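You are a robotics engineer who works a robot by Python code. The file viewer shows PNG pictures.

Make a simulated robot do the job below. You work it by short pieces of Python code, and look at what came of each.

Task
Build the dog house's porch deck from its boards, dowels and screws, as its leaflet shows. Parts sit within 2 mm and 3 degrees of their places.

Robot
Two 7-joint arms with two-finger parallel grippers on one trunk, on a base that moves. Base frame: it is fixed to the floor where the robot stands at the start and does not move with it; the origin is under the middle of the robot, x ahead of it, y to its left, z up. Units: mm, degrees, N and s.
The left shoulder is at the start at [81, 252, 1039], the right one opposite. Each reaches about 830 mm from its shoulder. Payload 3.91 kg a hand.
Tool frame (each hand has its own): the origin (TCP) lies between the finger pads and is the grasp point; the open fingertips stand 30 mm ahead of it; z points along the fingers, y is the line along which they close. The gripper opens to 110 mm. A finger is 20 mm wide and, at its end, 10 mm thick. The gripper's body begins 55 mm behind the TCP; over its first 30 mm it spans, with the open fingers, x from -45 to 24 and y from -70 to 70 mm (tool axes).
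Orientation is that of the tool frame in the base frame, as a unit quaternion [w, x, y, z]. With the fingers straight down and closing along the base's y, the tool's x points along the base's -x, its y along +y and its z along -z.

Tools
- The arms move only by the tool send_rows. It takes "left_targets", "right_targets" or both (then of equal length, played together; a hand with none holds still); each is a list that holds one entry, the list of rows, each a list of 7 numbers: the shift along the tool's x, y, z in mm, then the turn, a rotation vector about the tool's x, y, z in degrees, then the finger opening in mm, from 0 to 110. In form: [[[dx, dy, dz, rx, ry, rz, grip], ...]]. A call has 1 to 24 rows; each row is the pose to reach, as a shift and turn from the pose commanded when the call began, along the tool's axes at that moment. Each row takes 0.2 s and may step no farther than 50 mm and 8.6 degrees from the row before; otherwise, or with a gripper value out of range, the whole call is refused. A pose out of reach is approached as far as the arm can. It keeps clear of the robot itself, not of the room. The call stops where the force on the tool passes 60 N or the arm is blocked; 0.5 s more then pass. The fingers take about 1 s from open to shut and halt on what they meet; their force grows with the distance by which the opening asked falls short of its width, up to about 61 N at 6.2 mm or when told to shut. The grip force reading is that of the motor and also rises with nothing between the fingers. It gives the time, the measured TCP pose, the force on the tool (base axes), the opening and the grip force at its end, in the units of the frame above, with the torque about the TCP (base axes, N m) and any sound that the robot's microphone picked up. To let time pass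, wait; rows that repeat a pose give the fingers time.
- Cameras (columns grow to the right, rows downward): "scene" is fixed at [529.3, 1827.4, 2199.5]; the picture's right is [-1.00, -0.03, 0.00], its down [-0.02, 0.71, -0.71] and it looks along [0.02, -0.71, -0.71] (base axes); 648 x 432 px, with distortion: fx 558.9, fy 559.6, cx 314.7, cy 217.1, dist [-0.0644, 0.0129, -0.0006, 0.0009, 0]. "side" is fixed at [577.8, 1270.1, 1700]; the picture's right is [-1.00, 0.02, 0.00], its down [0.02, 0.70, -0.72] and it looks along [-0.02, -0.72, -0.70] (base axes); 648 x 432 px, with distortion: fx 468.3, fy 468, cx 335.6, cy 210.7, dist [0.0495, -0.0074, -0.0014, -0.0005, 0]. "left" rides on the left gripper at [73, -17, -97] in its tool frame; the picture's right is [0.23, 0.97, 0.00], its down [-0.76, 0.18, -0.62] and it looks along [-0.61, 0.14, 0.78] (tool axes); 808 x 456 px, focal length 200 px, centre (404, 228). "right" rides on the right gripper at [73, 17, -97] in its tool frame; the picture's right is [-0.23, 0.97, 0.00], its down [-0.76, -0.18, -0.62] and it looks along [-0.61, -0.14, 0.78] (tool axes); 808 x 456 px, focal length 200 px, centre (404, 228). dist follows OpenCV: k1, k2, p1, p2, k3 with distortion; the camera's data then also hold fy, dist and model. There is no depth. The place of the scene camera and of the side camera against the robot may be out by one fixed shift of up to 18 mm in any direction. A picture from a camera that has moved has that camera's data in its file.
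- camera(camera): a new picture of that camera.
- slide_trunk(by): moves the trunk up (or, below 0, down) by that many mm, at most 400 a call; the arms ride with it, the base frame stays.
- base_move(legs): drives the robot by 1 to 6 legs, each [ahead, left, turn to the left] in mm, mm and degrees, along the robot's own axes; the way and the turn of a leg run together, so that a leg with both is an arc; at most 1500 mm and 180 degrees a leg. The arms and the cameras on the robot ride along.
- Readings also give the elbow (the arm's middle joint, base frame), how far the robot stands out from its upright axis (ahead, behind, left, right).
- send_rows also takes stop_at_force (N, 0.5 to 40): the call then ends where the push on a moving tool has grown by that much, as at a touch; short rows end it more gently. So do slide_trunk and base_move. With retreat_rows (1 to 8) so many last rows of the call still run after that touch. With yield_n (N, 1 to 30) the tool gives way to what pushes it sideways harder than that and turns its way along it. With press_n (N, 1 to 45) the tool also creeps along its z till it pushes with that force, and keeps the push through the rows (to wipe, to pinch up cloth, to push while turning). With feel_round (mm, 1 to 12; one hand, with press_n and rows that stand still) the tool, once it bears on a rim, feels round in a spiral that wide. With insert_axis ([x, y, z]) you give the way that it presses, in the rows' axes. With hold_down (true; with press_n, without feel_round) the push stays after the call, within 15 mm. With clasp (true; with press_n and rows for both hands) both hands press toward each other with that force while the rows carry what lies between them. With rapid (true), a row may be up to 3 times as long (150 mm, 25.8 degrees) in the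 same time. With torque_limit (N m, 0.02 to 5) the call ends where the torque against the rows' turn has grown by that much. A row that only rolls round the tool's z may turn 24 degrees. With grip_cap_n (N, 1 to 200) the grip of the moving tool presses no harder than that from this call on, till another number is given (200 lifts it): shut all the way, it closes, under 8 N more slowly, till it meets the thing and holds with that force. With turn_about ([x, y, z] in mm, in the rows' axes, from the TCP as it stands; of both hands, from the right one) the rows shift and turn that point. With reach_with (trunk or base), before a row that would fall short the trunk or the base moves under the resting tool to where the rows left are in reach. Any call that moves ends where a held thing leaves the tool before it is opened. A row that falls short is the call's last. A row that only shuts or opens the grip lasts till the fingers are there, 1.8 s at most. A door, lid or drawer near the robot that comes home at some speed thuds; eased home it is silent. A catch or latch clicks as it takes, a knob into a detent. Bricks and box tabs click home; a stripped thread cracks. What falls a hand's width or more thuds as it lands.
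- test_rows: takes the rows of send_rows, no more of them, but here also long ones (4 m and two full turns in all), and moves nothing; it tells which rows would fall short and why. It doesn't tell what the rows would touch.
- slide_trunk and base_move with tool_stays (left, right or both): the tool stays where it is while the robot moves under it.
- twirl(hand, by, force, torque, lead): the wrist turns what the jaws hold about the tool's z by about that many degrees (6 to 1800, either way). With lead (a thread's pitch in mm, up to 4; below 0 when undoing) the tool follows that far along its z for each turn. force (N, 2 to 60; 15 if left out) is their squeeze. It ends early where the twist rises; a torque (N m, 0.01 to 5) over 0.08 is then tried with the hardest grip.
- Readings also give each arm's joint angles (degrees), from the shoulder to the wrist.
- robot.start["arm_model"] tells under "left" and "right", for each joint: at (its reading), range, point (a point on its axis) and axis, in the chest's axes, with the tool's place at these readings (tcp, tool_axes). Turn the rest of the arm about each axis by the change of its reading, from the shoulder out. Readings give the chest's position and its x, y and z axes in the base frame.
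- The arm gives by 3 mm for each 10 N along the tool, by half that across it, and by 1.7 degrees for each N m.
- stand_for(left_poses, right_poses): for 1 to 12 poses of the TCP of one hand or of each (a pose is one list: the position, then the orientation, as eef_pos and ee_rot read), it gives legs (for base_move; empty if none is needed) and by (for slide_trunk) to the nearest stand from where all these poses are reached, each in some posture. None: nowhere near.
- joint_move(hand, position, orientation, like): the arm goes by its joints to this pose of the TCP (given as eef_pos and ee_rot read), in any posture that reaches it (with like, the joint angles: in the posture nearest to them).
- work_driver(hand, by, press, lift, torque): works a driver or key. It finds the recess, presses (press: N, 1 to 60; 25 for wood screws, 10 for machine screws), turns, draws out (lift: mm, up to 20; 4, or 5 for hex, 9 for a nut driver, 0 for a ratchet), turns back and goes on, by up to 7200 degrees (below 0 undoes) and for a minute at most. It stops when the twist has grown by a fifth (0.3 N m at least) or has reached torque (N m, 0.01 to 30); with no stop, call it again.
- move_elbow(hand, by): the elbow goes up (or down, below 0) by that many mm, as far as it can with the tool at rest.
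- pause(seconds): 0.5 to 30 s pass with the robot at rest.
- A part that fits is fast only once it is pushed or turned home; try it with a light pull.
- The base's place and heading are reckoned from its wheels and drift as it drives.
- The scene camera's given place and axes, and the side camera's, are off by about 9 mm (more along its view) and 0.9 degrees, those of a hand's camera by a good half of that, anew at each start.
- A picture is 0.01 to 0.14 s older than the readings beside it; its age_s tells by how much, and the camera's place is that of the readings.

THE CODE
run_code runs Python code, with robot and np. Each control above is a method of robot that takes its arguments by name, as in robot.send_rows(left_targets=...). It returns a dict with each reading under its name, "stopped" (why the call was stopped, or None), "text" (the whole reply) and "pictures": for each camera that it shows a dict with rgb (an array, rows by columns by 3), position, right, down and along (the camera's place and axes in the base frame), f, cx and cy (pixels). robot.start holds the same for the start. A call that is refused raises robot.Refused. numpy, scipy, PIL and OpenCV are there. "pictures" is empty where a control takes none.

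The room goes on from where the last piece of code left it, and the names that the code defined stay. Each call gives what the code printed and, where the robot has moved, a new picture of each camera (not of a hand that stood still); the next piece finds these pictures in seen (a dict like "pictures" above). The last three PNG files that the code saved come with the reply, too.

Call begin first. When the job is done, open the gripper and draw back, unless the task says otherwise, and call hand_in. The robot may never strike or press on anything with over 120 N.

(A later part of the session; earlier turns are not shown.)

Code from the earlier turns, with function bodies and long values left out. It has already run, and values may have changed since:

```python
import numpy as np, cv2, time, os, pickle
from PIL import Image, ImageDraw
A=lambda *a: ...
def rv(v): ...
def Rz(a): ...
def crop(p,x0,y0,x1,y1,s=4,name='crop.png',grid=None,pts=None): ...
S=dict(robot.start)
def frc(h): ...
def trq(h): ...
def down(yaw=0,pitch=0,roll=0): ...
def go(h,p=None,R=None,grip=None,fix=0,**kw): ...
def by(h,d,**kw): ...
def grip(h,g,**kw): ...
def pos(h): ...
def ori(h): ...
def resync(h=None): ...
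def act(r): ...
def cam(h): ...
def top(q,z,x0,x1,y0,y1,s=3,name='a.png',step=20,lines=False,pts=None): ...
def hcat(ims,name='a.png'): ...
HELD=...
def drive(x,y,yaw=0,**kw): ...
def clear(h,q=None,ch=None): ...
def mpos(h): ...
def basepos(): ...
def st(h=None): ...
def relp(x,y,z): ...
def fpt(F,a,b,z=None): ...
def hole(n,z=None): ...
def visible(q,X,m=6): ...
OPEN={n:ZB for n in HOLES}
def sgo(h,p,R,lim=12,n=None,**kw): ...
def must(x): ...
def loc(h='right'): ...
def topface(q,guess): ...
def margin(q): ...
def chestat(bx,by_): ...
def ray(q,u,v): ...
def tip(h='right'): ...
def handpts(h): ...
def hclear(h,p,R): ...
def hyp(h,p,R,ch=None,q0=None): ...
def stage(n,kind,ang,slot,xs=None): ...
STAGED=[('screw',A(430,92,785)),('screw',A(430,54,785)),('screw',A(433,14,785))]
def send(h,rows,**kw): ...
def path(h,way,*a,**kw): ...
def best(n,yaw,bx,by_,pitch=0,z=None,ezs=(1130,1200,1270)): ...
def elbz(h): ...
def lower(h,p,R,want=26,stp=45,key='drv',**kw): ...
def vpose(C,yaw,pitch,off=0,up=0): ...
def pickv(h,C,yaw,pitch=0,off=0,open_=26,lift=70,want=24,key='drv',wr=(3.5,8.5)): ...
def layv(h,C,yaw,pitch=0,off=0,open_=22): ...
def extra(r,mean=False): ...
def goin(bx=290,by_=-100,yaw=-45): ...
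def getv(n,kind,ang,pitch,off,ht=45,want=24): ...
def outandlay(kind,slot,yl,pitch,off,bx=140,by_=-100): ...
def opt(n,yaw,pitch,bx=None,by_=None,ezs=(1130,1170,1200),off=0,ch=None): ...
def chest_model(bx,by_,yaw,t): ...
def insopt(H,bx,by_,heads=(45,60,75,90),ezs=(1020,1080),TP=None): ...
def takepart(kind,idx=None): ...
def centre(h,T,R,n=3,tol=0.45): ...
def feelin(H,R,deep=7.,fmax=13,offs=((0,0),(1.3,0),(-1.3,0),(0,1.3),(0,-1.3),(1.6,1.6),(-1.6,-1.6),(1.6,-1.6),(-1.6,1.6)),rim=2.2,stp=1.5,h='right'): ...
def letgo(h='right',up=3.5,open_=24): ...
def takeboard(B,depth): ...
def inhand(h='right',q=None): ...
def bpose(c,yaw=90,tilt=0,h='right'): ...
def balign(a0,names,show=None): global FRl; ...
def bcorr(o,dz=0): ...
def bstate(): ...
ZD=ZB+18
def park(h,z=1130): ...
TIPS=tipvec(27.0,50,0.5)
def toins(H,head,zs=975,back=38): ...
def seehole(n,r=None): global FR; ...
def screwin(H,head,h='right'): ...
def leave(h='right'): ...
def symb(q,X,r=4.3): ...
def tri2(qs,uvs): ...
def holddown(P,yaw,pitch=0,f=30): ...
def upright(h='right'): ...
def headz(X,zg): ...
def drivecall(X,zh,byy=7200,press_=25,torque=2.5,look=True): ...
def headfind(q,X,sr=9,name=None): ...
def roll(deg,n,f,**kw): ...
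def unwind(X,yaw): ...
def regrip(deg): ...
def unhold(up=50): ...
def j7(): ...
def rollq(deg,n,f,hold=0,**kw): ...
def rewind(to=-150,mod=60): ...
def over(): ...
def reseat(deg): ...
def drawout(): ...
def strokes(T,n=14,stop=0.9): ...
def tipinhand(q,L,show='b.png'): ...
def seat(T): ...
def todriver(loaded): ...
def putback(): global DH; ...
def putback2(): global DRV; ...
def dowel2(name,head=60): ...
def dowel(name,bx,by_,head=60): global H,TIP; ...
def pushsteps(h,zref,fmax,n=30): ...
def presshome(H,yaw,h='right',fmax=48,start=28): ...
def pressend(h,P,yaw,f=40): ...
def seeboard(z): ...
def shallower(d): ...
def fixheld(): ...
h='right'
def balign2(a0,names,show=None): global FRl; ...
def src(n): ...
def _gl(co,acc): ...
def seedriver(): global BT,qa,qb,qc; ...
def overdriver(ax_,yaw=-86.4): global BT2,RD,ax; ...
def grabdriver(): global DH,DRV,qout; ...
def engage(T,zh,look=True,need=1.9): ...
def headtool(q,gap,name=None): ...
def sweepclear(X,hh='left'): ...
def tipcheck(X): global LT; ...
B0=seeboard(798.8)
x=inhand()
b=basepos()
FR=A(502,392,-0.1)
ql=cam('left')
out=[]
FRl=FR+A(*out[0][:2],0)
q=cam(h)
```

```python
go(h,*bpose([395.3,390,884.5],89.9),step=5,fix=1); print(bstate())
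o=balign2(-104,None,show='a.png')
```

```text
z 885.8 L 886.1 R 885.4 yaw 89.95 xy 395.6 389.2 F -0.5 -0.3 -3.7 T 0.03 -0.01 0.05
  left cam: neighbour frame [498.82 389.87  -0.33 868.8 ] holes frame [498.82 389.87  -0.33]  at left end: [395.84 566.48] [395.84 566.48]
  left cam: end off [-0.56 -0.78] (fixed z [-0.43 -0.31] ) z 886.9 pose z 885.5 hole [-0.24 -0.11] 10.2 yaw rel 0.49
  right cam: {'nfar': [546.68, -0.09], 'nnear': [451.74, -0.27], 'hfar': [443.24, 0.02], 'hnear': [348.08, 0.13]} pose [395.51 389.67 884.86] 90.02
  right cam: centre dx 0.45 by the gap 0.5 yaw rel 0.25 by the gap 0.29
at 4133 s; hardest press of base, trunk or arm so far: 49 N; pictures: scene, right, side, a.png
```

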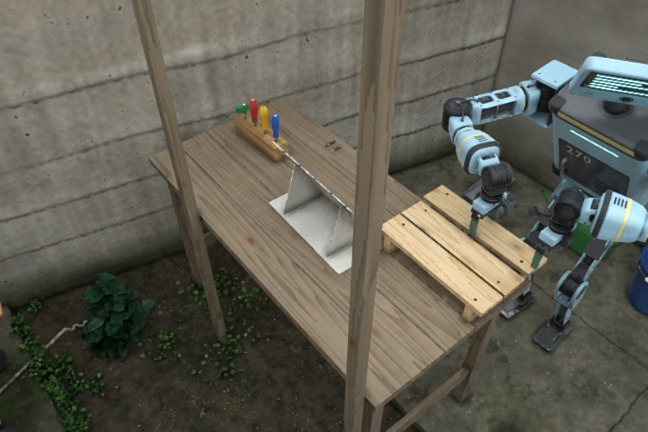

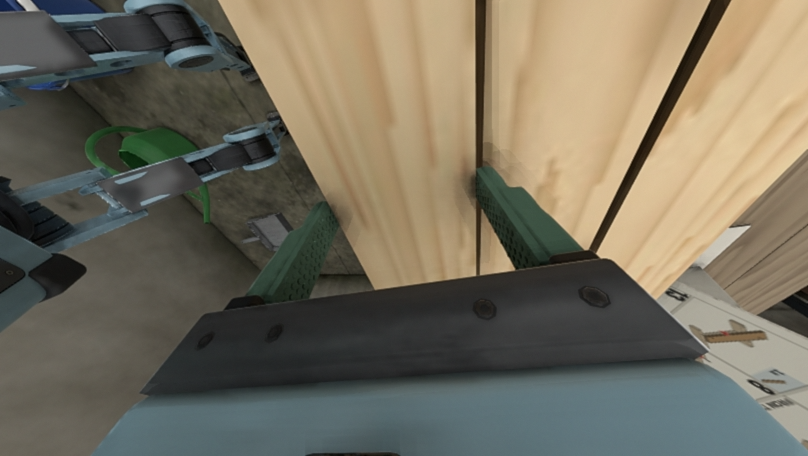

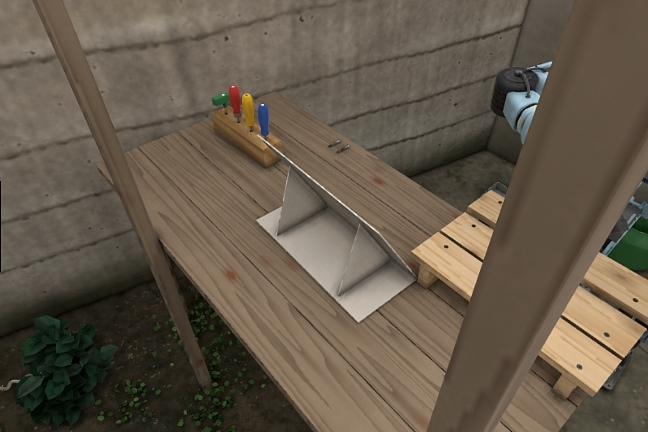

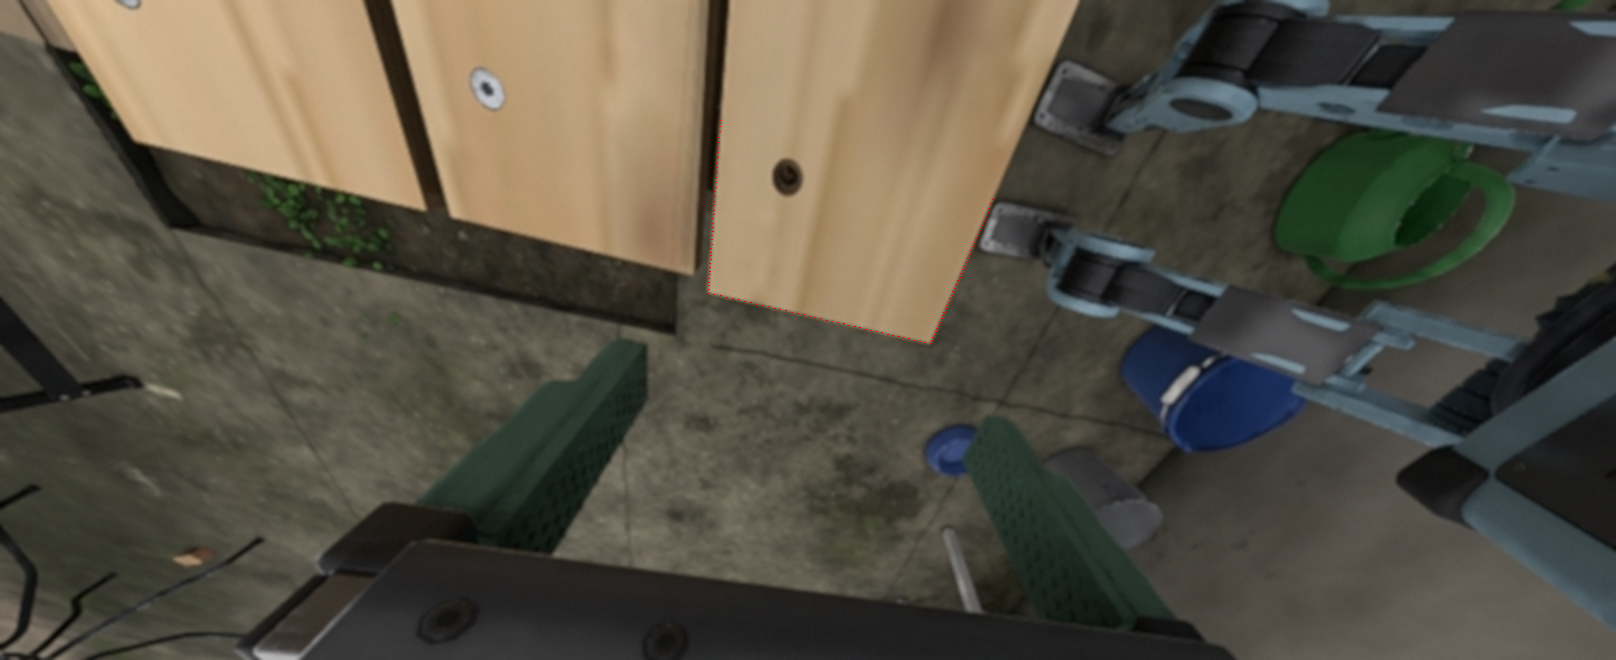

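```python
go(h,pos(h)+A(-0.2,0.1,-3.5),rv(A(-0.1,0,0))@Rz(-0.12)@ori(h),step=3,quiet=True,hold=2); print(bstate())
o=balign2(-104,None)
```

```text
z 883.6 L 883.6 R 883.5 yaw 89.81 xy 397.0 389.7 F -0.1 0.3 -4.1 T 0.02 -0.01 -0.03
  left cam: neighbour frame [498.96 389.79  -0.35 868.8 ] holes frame [498.96 389.79  -0.35]  at left end: [396.03 566.42] [396.03 566.42]
  left cam: end off [ 0.91 -1.27] (fixed z [ 0.92 -1.03] ) z 883.0 pose z 882.2 hole [-0.22  0.02] 10.2 yaw rel 0.06
  right cam: {'nfar': [546.91, -0.26], 'nnear': [451.66, -0.34], 'hfar': [443.67, -0.24], 'hnear': [348.52, -0.39]} pose [395.93 389.57 882.59] 89.66
  right cam: centre dx 0.81 by the gap 1.02 yaw rel -0.02 by the gap 0.09
at 4134 s; hardest press of base, trunk or arm so far: 49 N; pictures: scene, side
```

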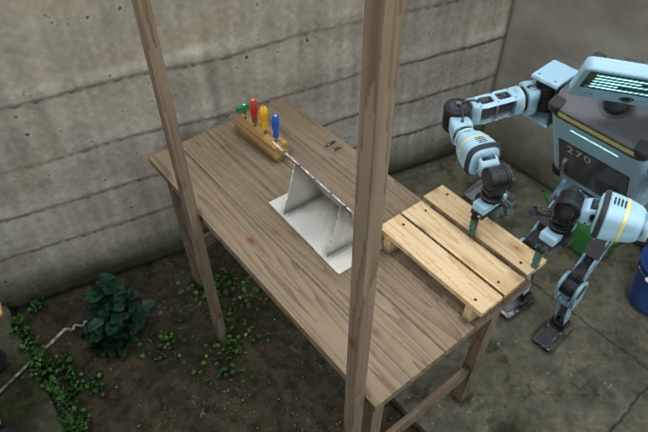

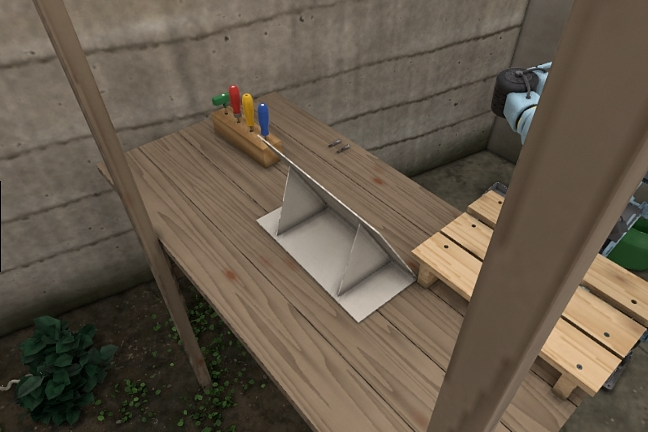

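```python
go(h,pos(h)+A(-0.7,0.6,-2.0),ori(h),step=3,quiet=True,hold=2); print(bstate())
o=balign2(-104,None)
if np.linalg.norm(o['l']-A(0.2,-0.6))<1.1 and abs(o['dx']-0.1)<0.9 and abs(o['yr'])<0.3:
    for i in range(6):
        by(h,[0,0,-1.3],quiet=True,hold=2); print(bstate())
        if frc(h)[2]>1.5 or abs(trq(h)[0])>0.35: break
```

```text
z 880.9 L 880.4 R 881.3 yaw 89.64 xy 395.0 389.8 F -0.6 0.1 -3.9 T 0.01 -0.02 0.04
  left cam: neighbour frame [499.04 389.73  -0.35 868.8 ] holes frame [499.04 389.73  -0.35]  at left end: [396.11 566.37] [396.11 566.37]
  left cam: end off [-0.04 -0.46] (fixed z [-0.05 -0.27] ) z 881.1 pose z 880.6 hole [-0.26  0.01] 10.1 yaw rel 0.06
  right cam: {'nfar': [547.44, -0.19], 'nnear': [451.92, -0.34], 'hfar': [442.85, -0.29], 'hnear': [347.72, -0.45]} pose [395.14 389.88 881.08] 89.63
  right cam: centre dx -0.39 by the gap -0.07 yaw rel -0.1 by the gap 0.06
z 879.9 L 879.3 R 880.4 yaw 89.62 xy 394.8 389.9 F 0.4 -0.4 -4.4 T -0.00 -0.03 0.00
z 876.6 L 876.0 R 877.2 yaw 89.61 xy 395.0 390.0 F -0.1 0.1 -4.4 T -0.00 -0.03 0.04
z 878.0 L 877.4 R 878.5 yaw 89.67 xy 395.9 390.2 F 1.1 -1.4 -1.5 T 0.01 0.04 0.03
z 877.6 L 877.1 R 878.0 yaw 89.71 xy 395.7 390.2 F 1.3 1.8 1.9 T 0.01 -0.02 0.04
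at 4137 s; hardest press of base, trunk or arm so far: 49 N; pictures: scene, right, side
```

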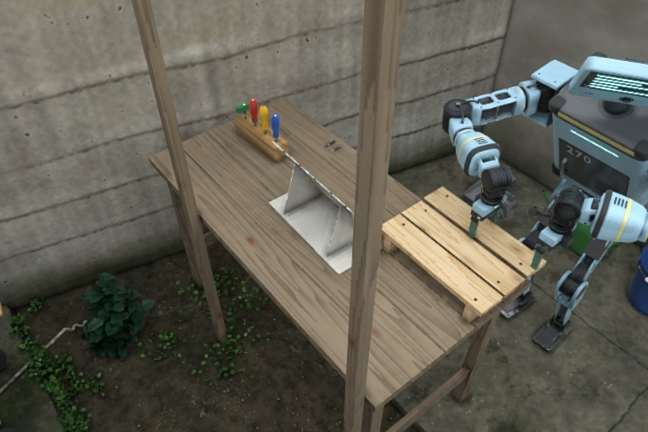

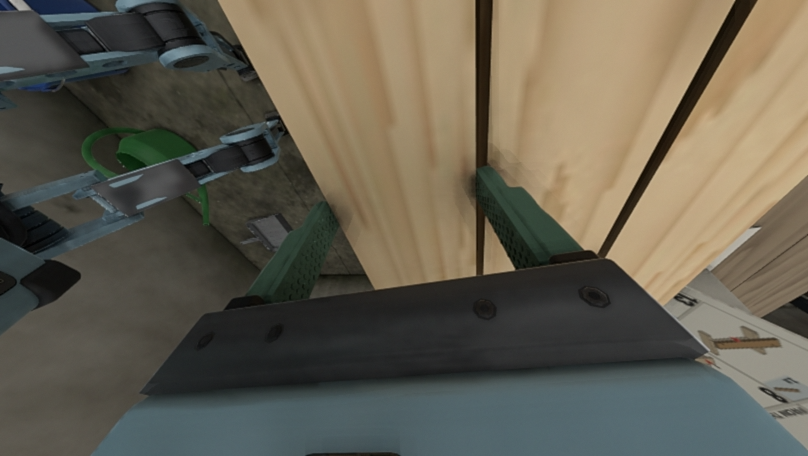

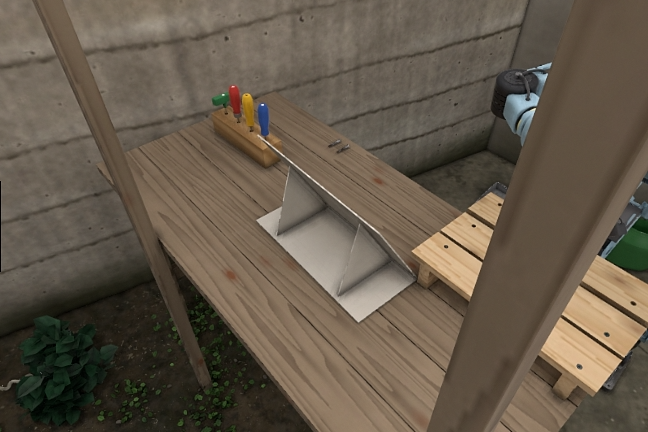

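```python
o=balign2(-104,None)
for i in range(5):
    F=frc(h); by(h,[np.clip(F[0]*0.12,-.7,.7),np.clip(F[1]*0.12,-.7,.7),-1.3],quiet=True,hold=2); print(bstate())
    zc=(mpos(h)+ori(h)@HELD[h][0])[2]
    if frc(h)[2]>12 or abs(trq(h)[0])>0.5 or zc<874.3: break
o=balign2(-104,None); inhand()
```

```text
left cam: neighbour frame [498.65 389.31  -0.39 868.8 ] holes frame [498.65 389.31  -0.39]  at left end: [395.85 566.01] [395.85 566.01]
  left cam: end off [-0.11 -0.44] (fixed z [-0.1  -0.15] ) z 877.0 pose z 876.1 hole [-0.2  -0.04] 10.1 yaw rel 0.18
  right cam: {'nfar': [547.89, -0.26], 'nnear': [452.32, -0.35], 'hfar': [443.52, -0.27], 'hnear': [348.35, -0.32]} pose [395.77 389.88 876.49] 89.67
  right cam: centre dx -0.17 by the gap 0.2 yaw rel 0.01 by the gap 0.08
z 875.6 L 875.2 R 876.0 yaw 89.71 xy 394.9 391.0 F 0.6 0.6 2.2 T 0.02 0.02 0.03
z 875.1 L 874.7 R 875.4 yaw 89.74 xy 394.9 391.0 F 0.5 -0.9 5.2 T 0.01 0.04 0.04
z 875.1 L 874.7 R 875.4 yaw 89.76 xy 394.7 389.5 F 2.5 -1.2 6.6 T 0.00 0.01 0.08
z 874.7 L 874.3 R 875.0 yaw 89.77 xy 395.5 390.8 F -1.7 -2.9 10.9 T -0.01 0.14 0.05
z 874.6 L 874.2 R 874.9 yaw 89.78 xy 395.5 390.8 F -0.2 -1.1 11.1 T 0.00 0.10 0.05
  left cam: neighbour frame [499.14 389.52  -0.31 868.8 ] holes frame [499.14 389.52  -0.31]  at left end: [396.08 566.08] [396.08 566.08]
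  left cam: end off [ 0.07 -0.38] (fixed z [0.35 0.28] ) z 874.8 pose z 872.6 hole [-0.23 -0.03] 10.2 yaw rel 0.16
  right cam: {'nfar': [546.49, -0.19], 'nnear': [451.85, -0.26], 'hfar': [443.51, -0.18], 'hnear': [348.29, -0.24]} pose [395.79 389.83 873.15] 89.76
  right cam: centre dx 0.73 by the gap 0.66 yaw rel 0.02 by the gap 0.09
fit [ 0.15 -0.3  -0.06  0.07] n 90 med 0.04 inl 1.0
at 4141 s; hardest press of base, trunk or arm so far: 49 N; pictures: scene, side
```

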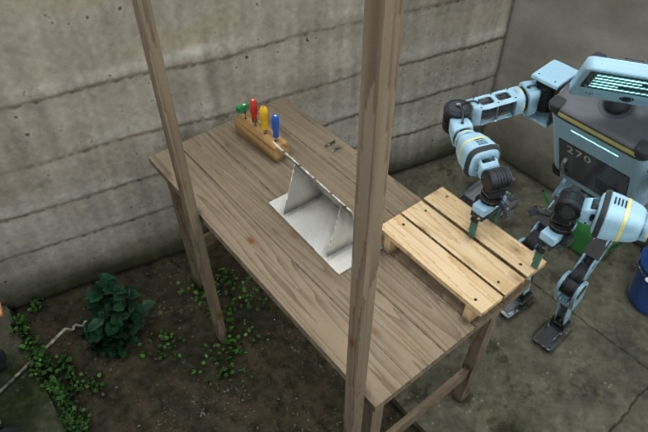

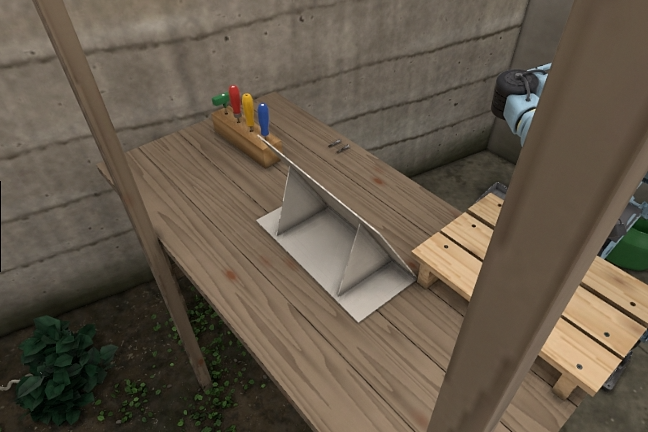

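```python
send(h,[[0,0,0,0,0,0,0]]*6,press_n=1.5); resync(h); print(bstate())
by(h,[0,0,0.8],quiet=True,hold=1); grip(h,103); print(frc(h).round(1),S['right_width'])
by(h,[0,0,40],step=6,quiet=True); HELD.pop(h)
FR=A(499.5,390,-0.25); OPEN['S3R']=OPEN['S3L']=ZD
must(sgo('left',[350,720,1060],down(90,0))); park('left')
pressend(h,fpt(FR,-90,-176),-90,22)
pressend(h,fpt(FR,-112,176),-90,40)
pressend(h,fpt(FR,-90,-176),-90,40)
```

```text
z 874.6 L 874.2 R 874.9 yaw 89.81 xy 395.5 390.8 F -0.6 0.6 -1.3 T 0.01 0.06 0.01
[1.6 0.3 0.1] 102.6
  touch: force [409.1 217.3 902.9] [-0.3 -0.1  0.1]
  first touch 4.6
  pushed 4.8/6 4.4/8 3.9/10 2.0/12 2.7/16 0.8/17 0.3/19 0.2/22 relaxed 0.5
  touch: force [388.1 566.3 902. ] [-0.2 -1.1  0.2]
  first touch 3.7
  pushed 3.4/5 1.5/11 -0.8/17 -1.1/26 -1.1/29 -1.1/32 -1.1/35 -1.1/37 -1.1/44 relaxed -0.9
  touch: force [409.2 215.3 898.2] [-1.1  0.2  0.3]
  first touch -0.1
  pushed -0.2/7 -0.3/18 -0.4/25 -0.4/28 -0.4/33 -0.4/35 -0.4/40 relaxed 0.8
at 4195 s; hardest press of base, trunk or arm so far: 49 N; pictures: scene, right, left, side
```

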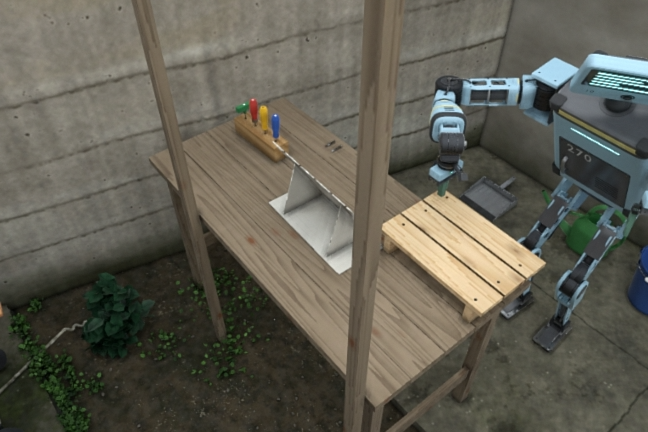

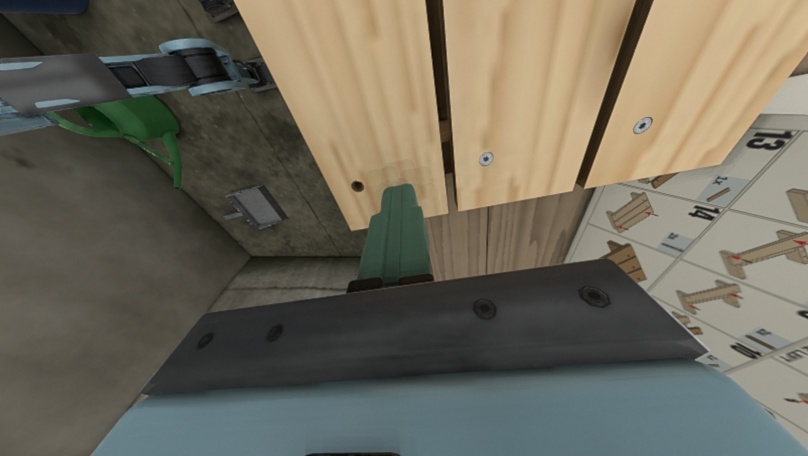

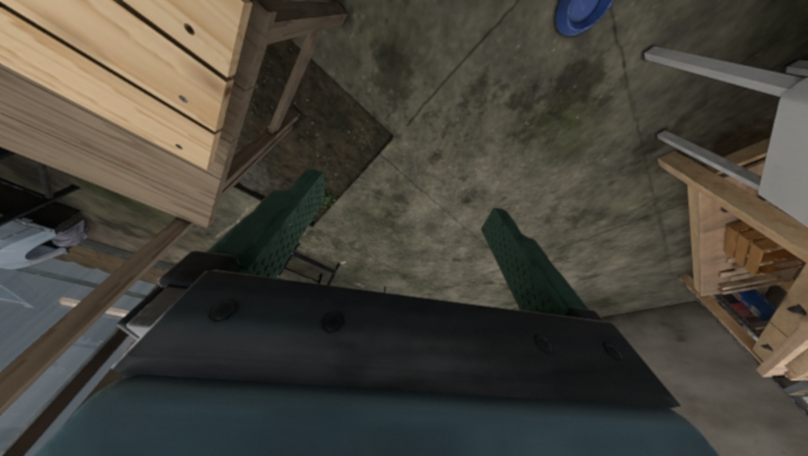

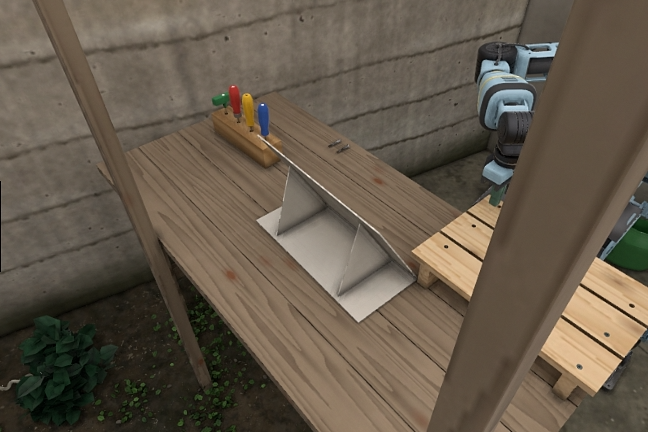

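```python
p=pos(h); must(sgo(h,[p[0],p[1],1000],down(-80))); must(sgo(h,relp(420,-150,1020),down(-30,10),grip=44))
TIP=TIPS
drive(basepos()[0],-135); drive(-15,-135); loc('left'); print(STAGED)
img=takepart('screw'); st(h); print(clear(h))
q=cam(h); crop(q,300,90,500,290,4,'a.png')
```

```text
base [-114.8 -133.6    0. ] None
  base [ -16.9 -133.8    0.2] None
  localize n 74 shift [ 5.24 -4.84 -0.25  0.99] med 0.05
[('screw', array([ 427.05, -312.8 ,  784.8 ])), ('screw', array([ 430., -352.,  785.]))]
  screw at [ 429.9 -312.1  784.8] dir 179.5 score 0.41
  touch: force [ 404.4 -313.1  811.1] [-0.4  0.6  0.8]
  ahead 25.8 side 1.2 dz -0.5
  width 5.1 5.1
R p [ 402.8 -313.   940.2] z [ 0.502 -0.003 -0.865] y [0.008 1.    0.002] w 5.1 F [-0.7 -0.5 -0.4] T [-0.01 -0.02  0.  ] j [ 110   50  -89  142 -127   92  -88] elb [ 290. -621. 1100.]
{'wall': 91, 'leaf': 305, 'drv': 224, 'post': 634, 'tab': 195}
at 4220 s; hardest press of base, trunk or arm so far: 49 N; pictures: scene, right, left, side, a.png
```

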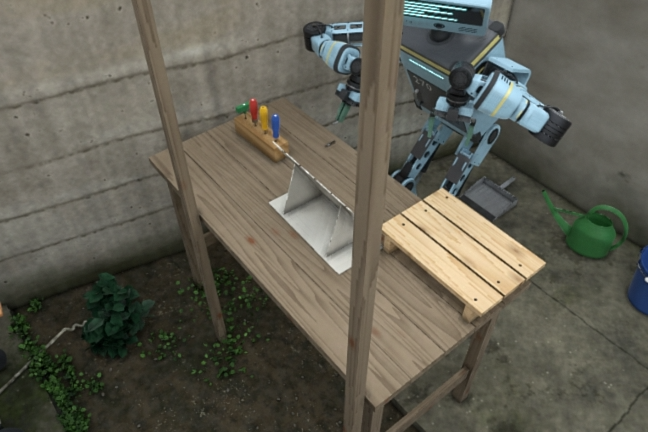

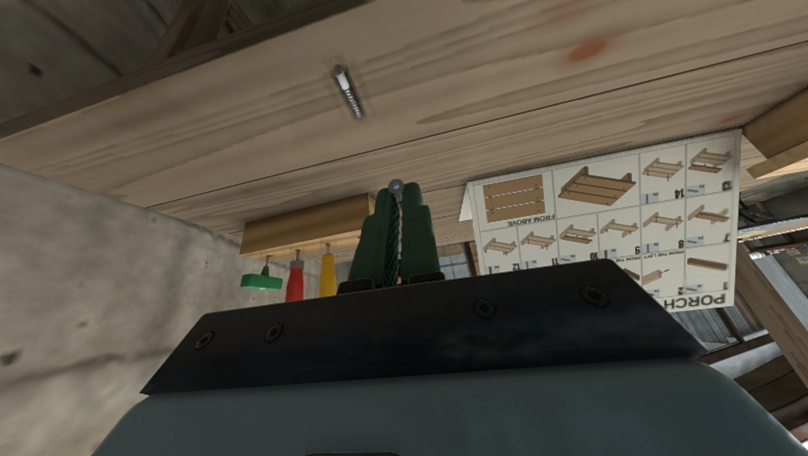

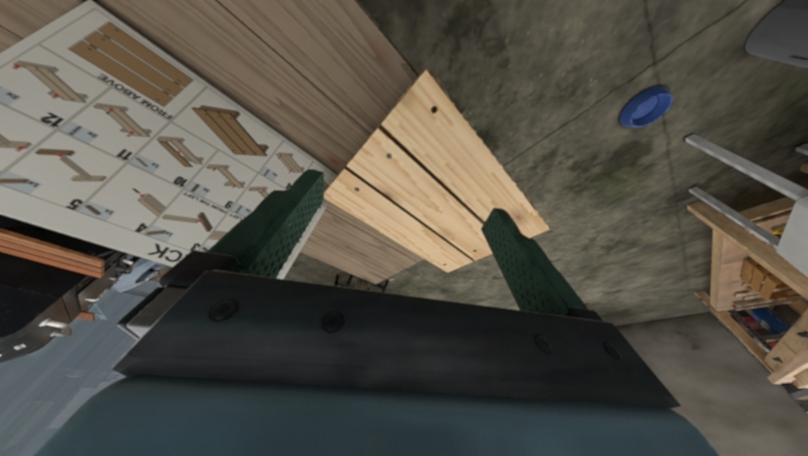

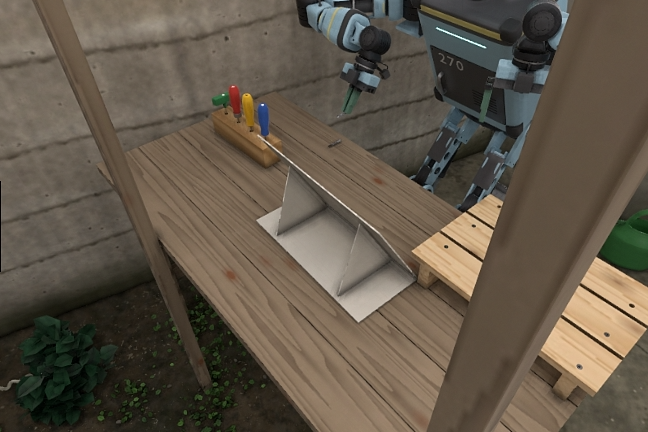

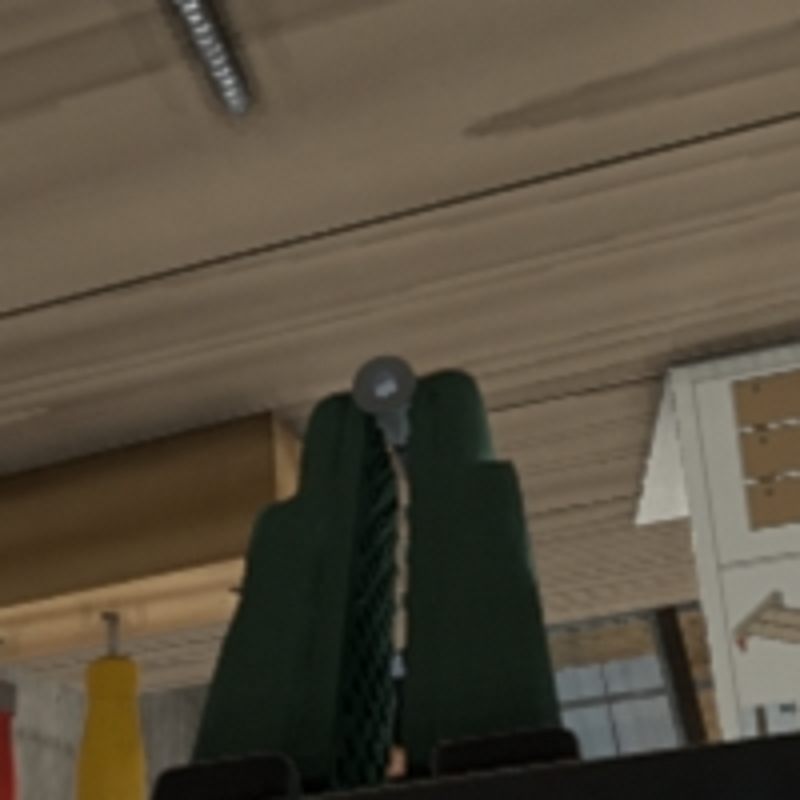

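```python
must(sgo(h,relp(420,-150,1030),down(-40,10)))
drive(basepos()[0],500); drive(-160,500); FR=A(500.5,391,-0.2)
toins(hole('S3L',ZD),60,zs=1000,back=72); H=seehole('S3L',5); st(h)
```

```text
base [-10.1 510.7  -0.2] None
  base [-155.9  500.1    0.2] None
  hole S3L [429.7 569.5 868.8] dia 9.9 was [421.1 567.3 868.8]
  frame [509.07 393.23  -0.2 ] S3L(-0.0,-0.0)
R p [372.3 481.3 930.7] z [ 0.432  0.751 -0.5  ] y [ 0.867 -0.499 -0.001] w 5.1 F [ 1.3 -0.5  0.1] T [-0.01  0.   -0.01] j [  92   40  -78  113 -126   34   19] elb [ 161.   57. 1017.]
at 4238 s; hardest press of base, trunk or arm so far: 49 N; pictures: scene, right, left, side, a.png
```

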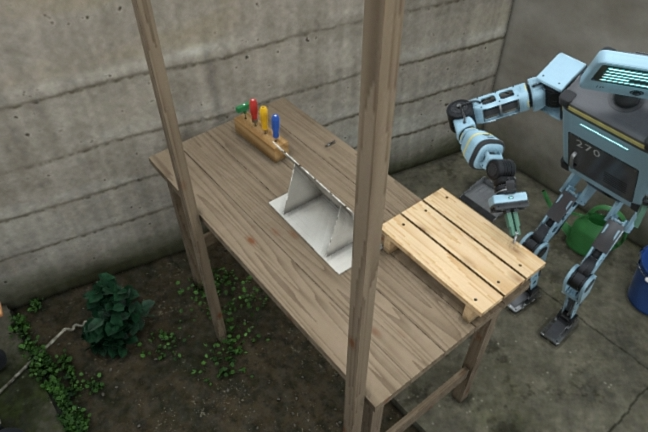

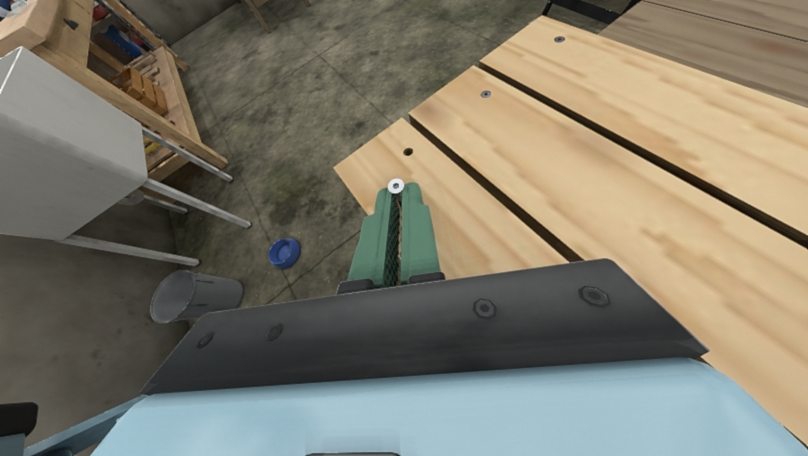

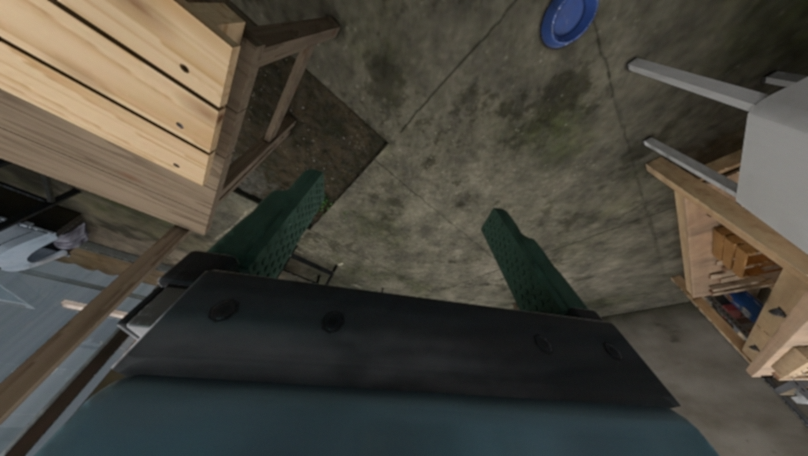

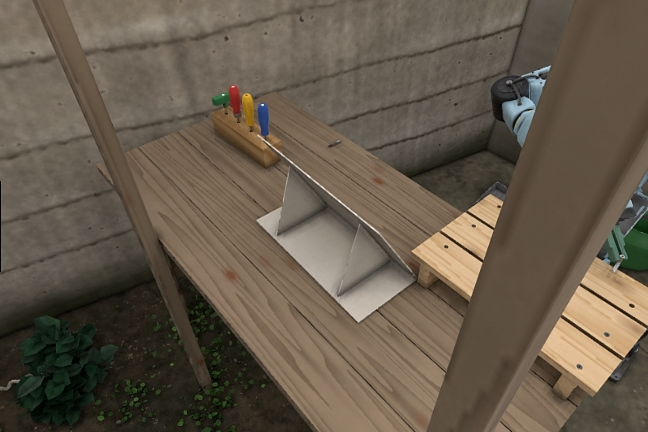

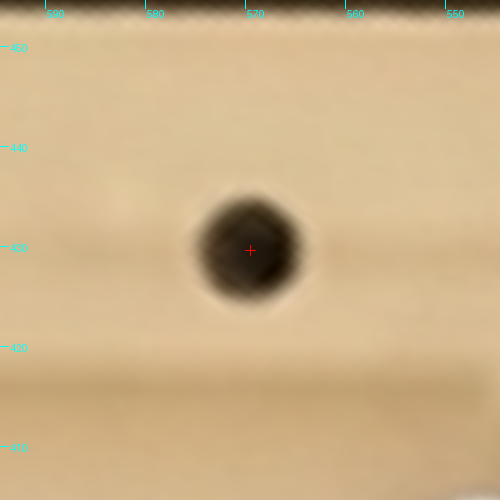

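```python
dep=screwin(H,60); q=cam(h); crop(q,300,90,500,290,4,'a.png')
```

```text
(-1.1,-0.0) d-0.1 F-0,-1,0 ; (0.3,-1.4) d0.4 F0,0,0 ; (0.3,-0.9) d3.5 F-1,-0,0 ; (1.1,0.5) d3.5 F-0,0,0 ; (-0.3,-0.7) d5.5 F-0,-0,-1 ; (-0.0,0.2) d9.1 F-1,-0,0 ; (-0.7,1.1) d9.2 F-0,0,-0 ; (-1.4,-0.3) d12.1 F0,0,1 ; (-1.3,-0.5) d13.2 F0,0,1 ; (-1.3,-0.9) d14.1 F2,2,2 ; (-0.0,-0.5) d18.9 F-0,1,0 ; (0.2,0.9) d20.4 F-1,1,0 ; (-1.1,0.1) d20.9 F-0,-1,1 ; (-0.9,0.1) d21.0 F-2,-2,6
at 4250 s; hardest press of base, trunk or arm so far: 49 N; pictures: scene, right, side, a.png
```

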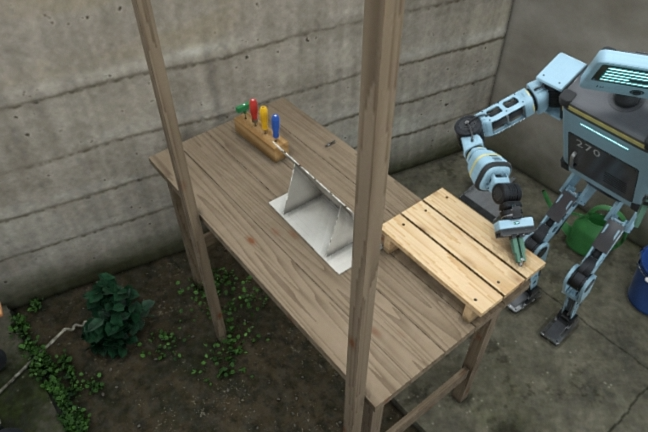

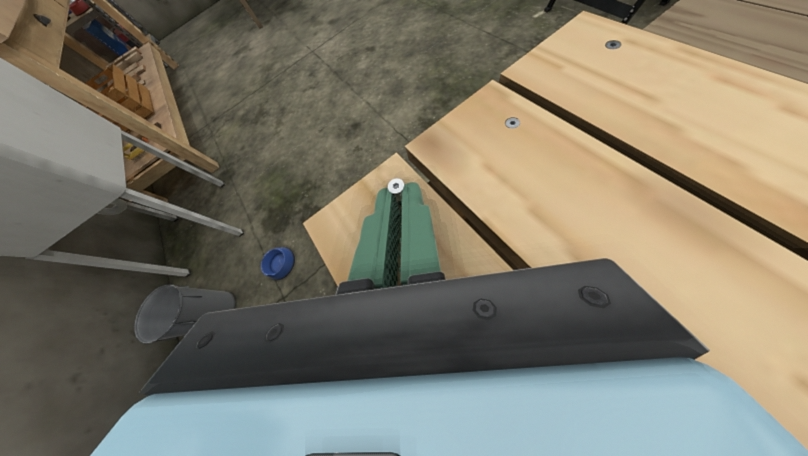

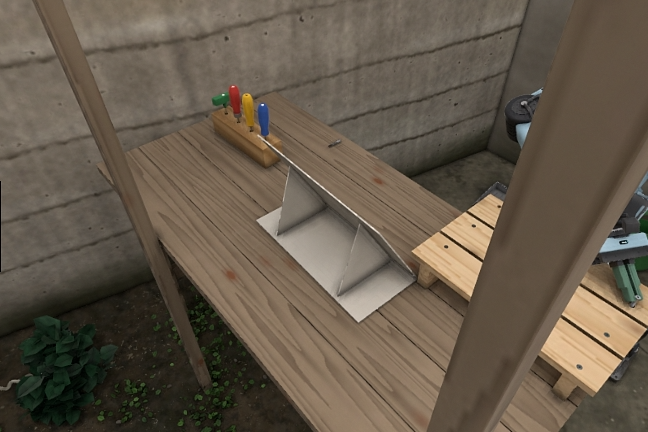

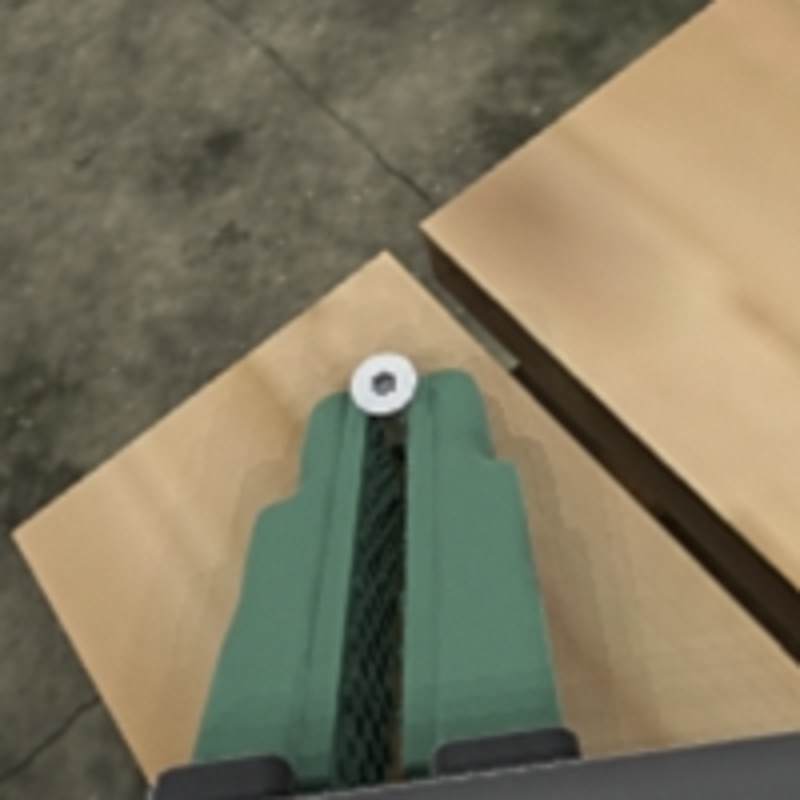

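```python
letgo(up=3); OPEN.pop('S3L'); q=cam(h); i1=crop(q,320,100,480,260,4,None); leave()
must(sgo(h,relp(420,-150,1020),down(-30,10),grip=44))
drive(basepos()[0],100); drive(-15,100); loc('left'); drive(-15,-140); loc('left'); print(clear(h))
img=takepart('screw'); st(h); print(clear(h))
q=cam(h); hcat([i1,crop(q,320,100,480,260,4,None)],'a.png')
```

```text
base [-155.7  103.9    0.2] None
  base [-9.6 99.2  0.1] None
  localize n 47 shift [-6.78 -3.71 -0.21 -0.96] med 0.06
  base [ -17.7 -133.4   -0.2] None
  localize n 73 shift [ 0.09 -3.65 -0.15  0.05] med 0.06
{'wall': 150, 'leaf': 305, 'drv': 253, 'post': 592, 'tab': 285}
  screw at [ 428.7 -352.4  784.8] dir 178.7 score 0.39
  touch: force [ 403.8 -352.2  810.8] [-0.3 -0.1  0.4]
  ahead 24.8 side 0.3 dz -0.1
  width 5.3 5.2
R p [ 404.2 -351.8  942. ] z [ 0.501 -0.016 -0.865] y [ 0.025  1.    -0.004] w 5.2 F [ 0.4 -0.9  0.1] T [ 0.    0.01 -0.07] j [ 112   58  -90  142 -126   88  -94] elb [ 251. -652. 1113.]
{'wall': 52, 'leaf': 312, 'drv': 216, 'post': 632, 'tab': 198}
at 4283 s; hardest press of base, trunk or arm so far: 49 N; pictures: scene, right, left, side, a.png
```

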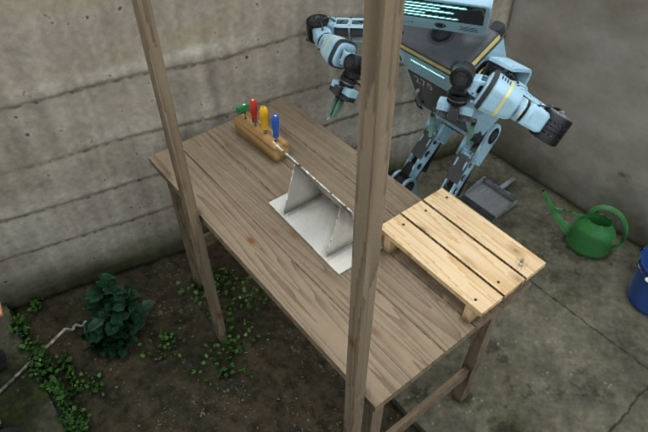

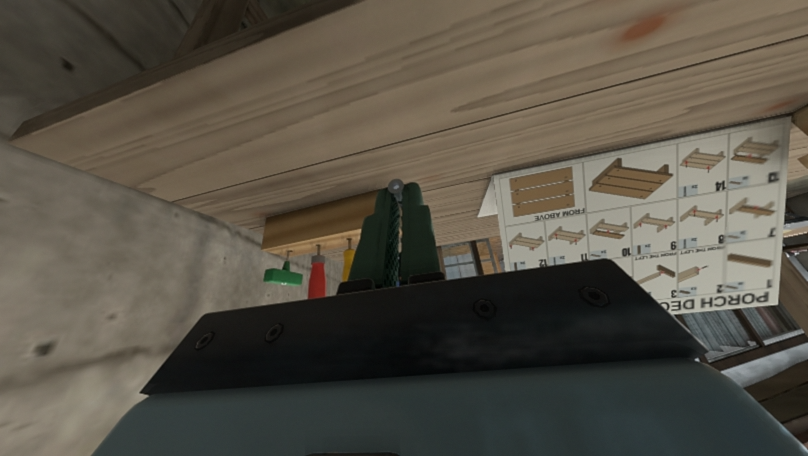

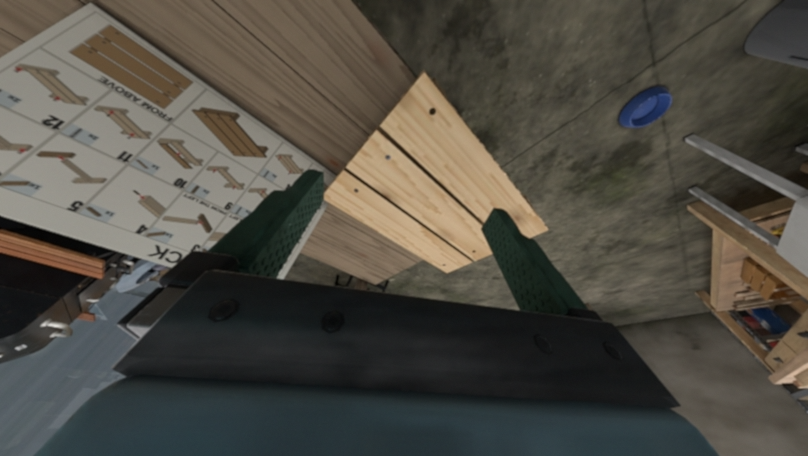

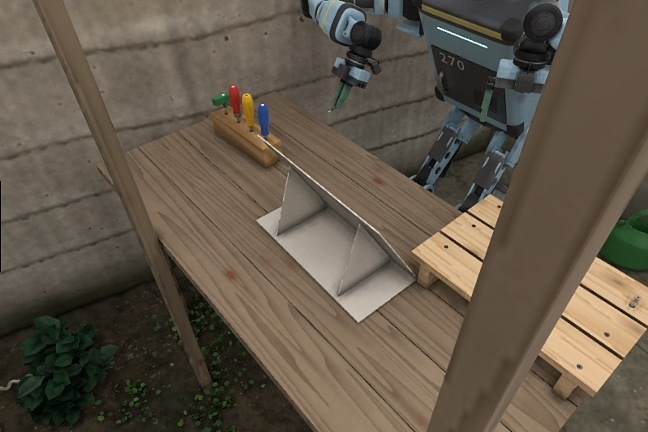

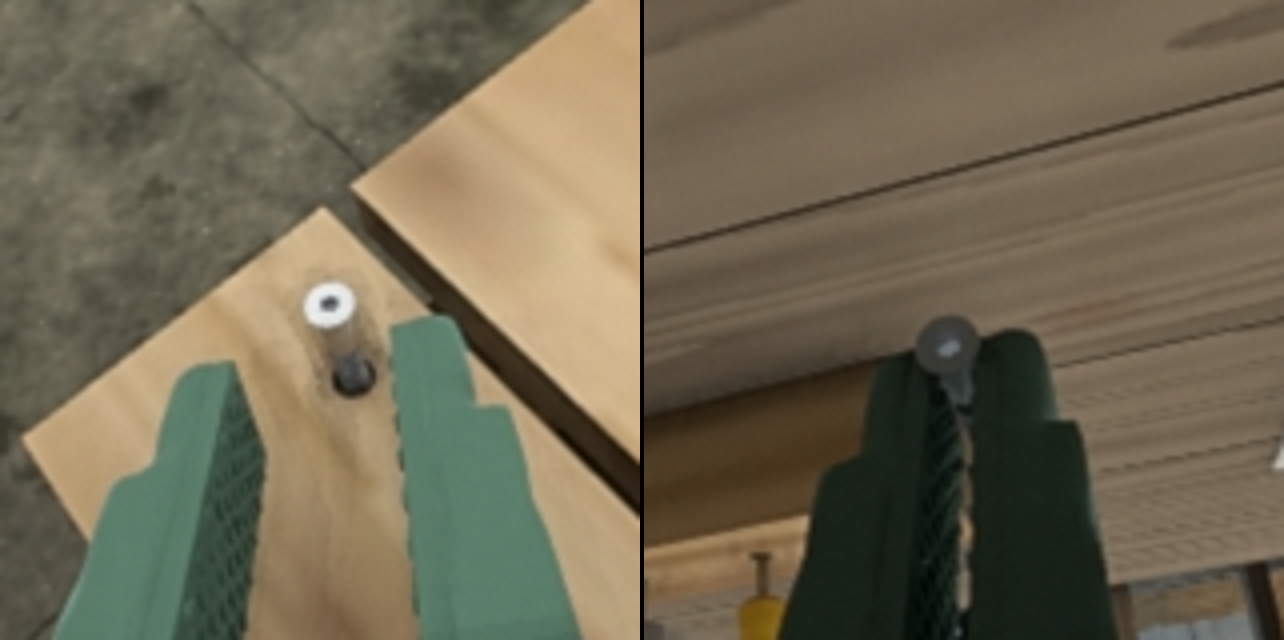

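```python
must(sgo(h,relp(420,-150,1030),down(-40,10)))
drive(basepos()[0],200); loc('left'); drive(-215,200); FR=A(500.5,391,-0.2)
toins(hole('S3R',ZD),60,zs=1000,back=72); H=seehole('S3R',5); st(h)
```

```text
base [-15.9 197.4  -0.1] None
  localize n 12 shift [-0.8   0.71 -0.31 -0.06] med 0.07
  base [-214.3  206.    -0.5] None
  hole S3R [371.3 218.  868.8] dia 9.8 was [371.9 215.4 868.8]
  frame [499.95 393.54  -0.2 ] S3R(0.0,0.0)
R p [323.7 129.3 931.5] z [ 0.432  0.752 -0.498] y [ 0.867 -0.498  0.001] w 5.2 F [ 0.3 -0.4 -0.8] T [ 0.04 -0.02 -0.02] j [  91   46  -76  111 -112   31    4] elb [  76. -271. 1030.]
at 4298 s; hardest press of base, trunk or arm so far: 49 N; pictures: scene, right, left, side, a.png
```

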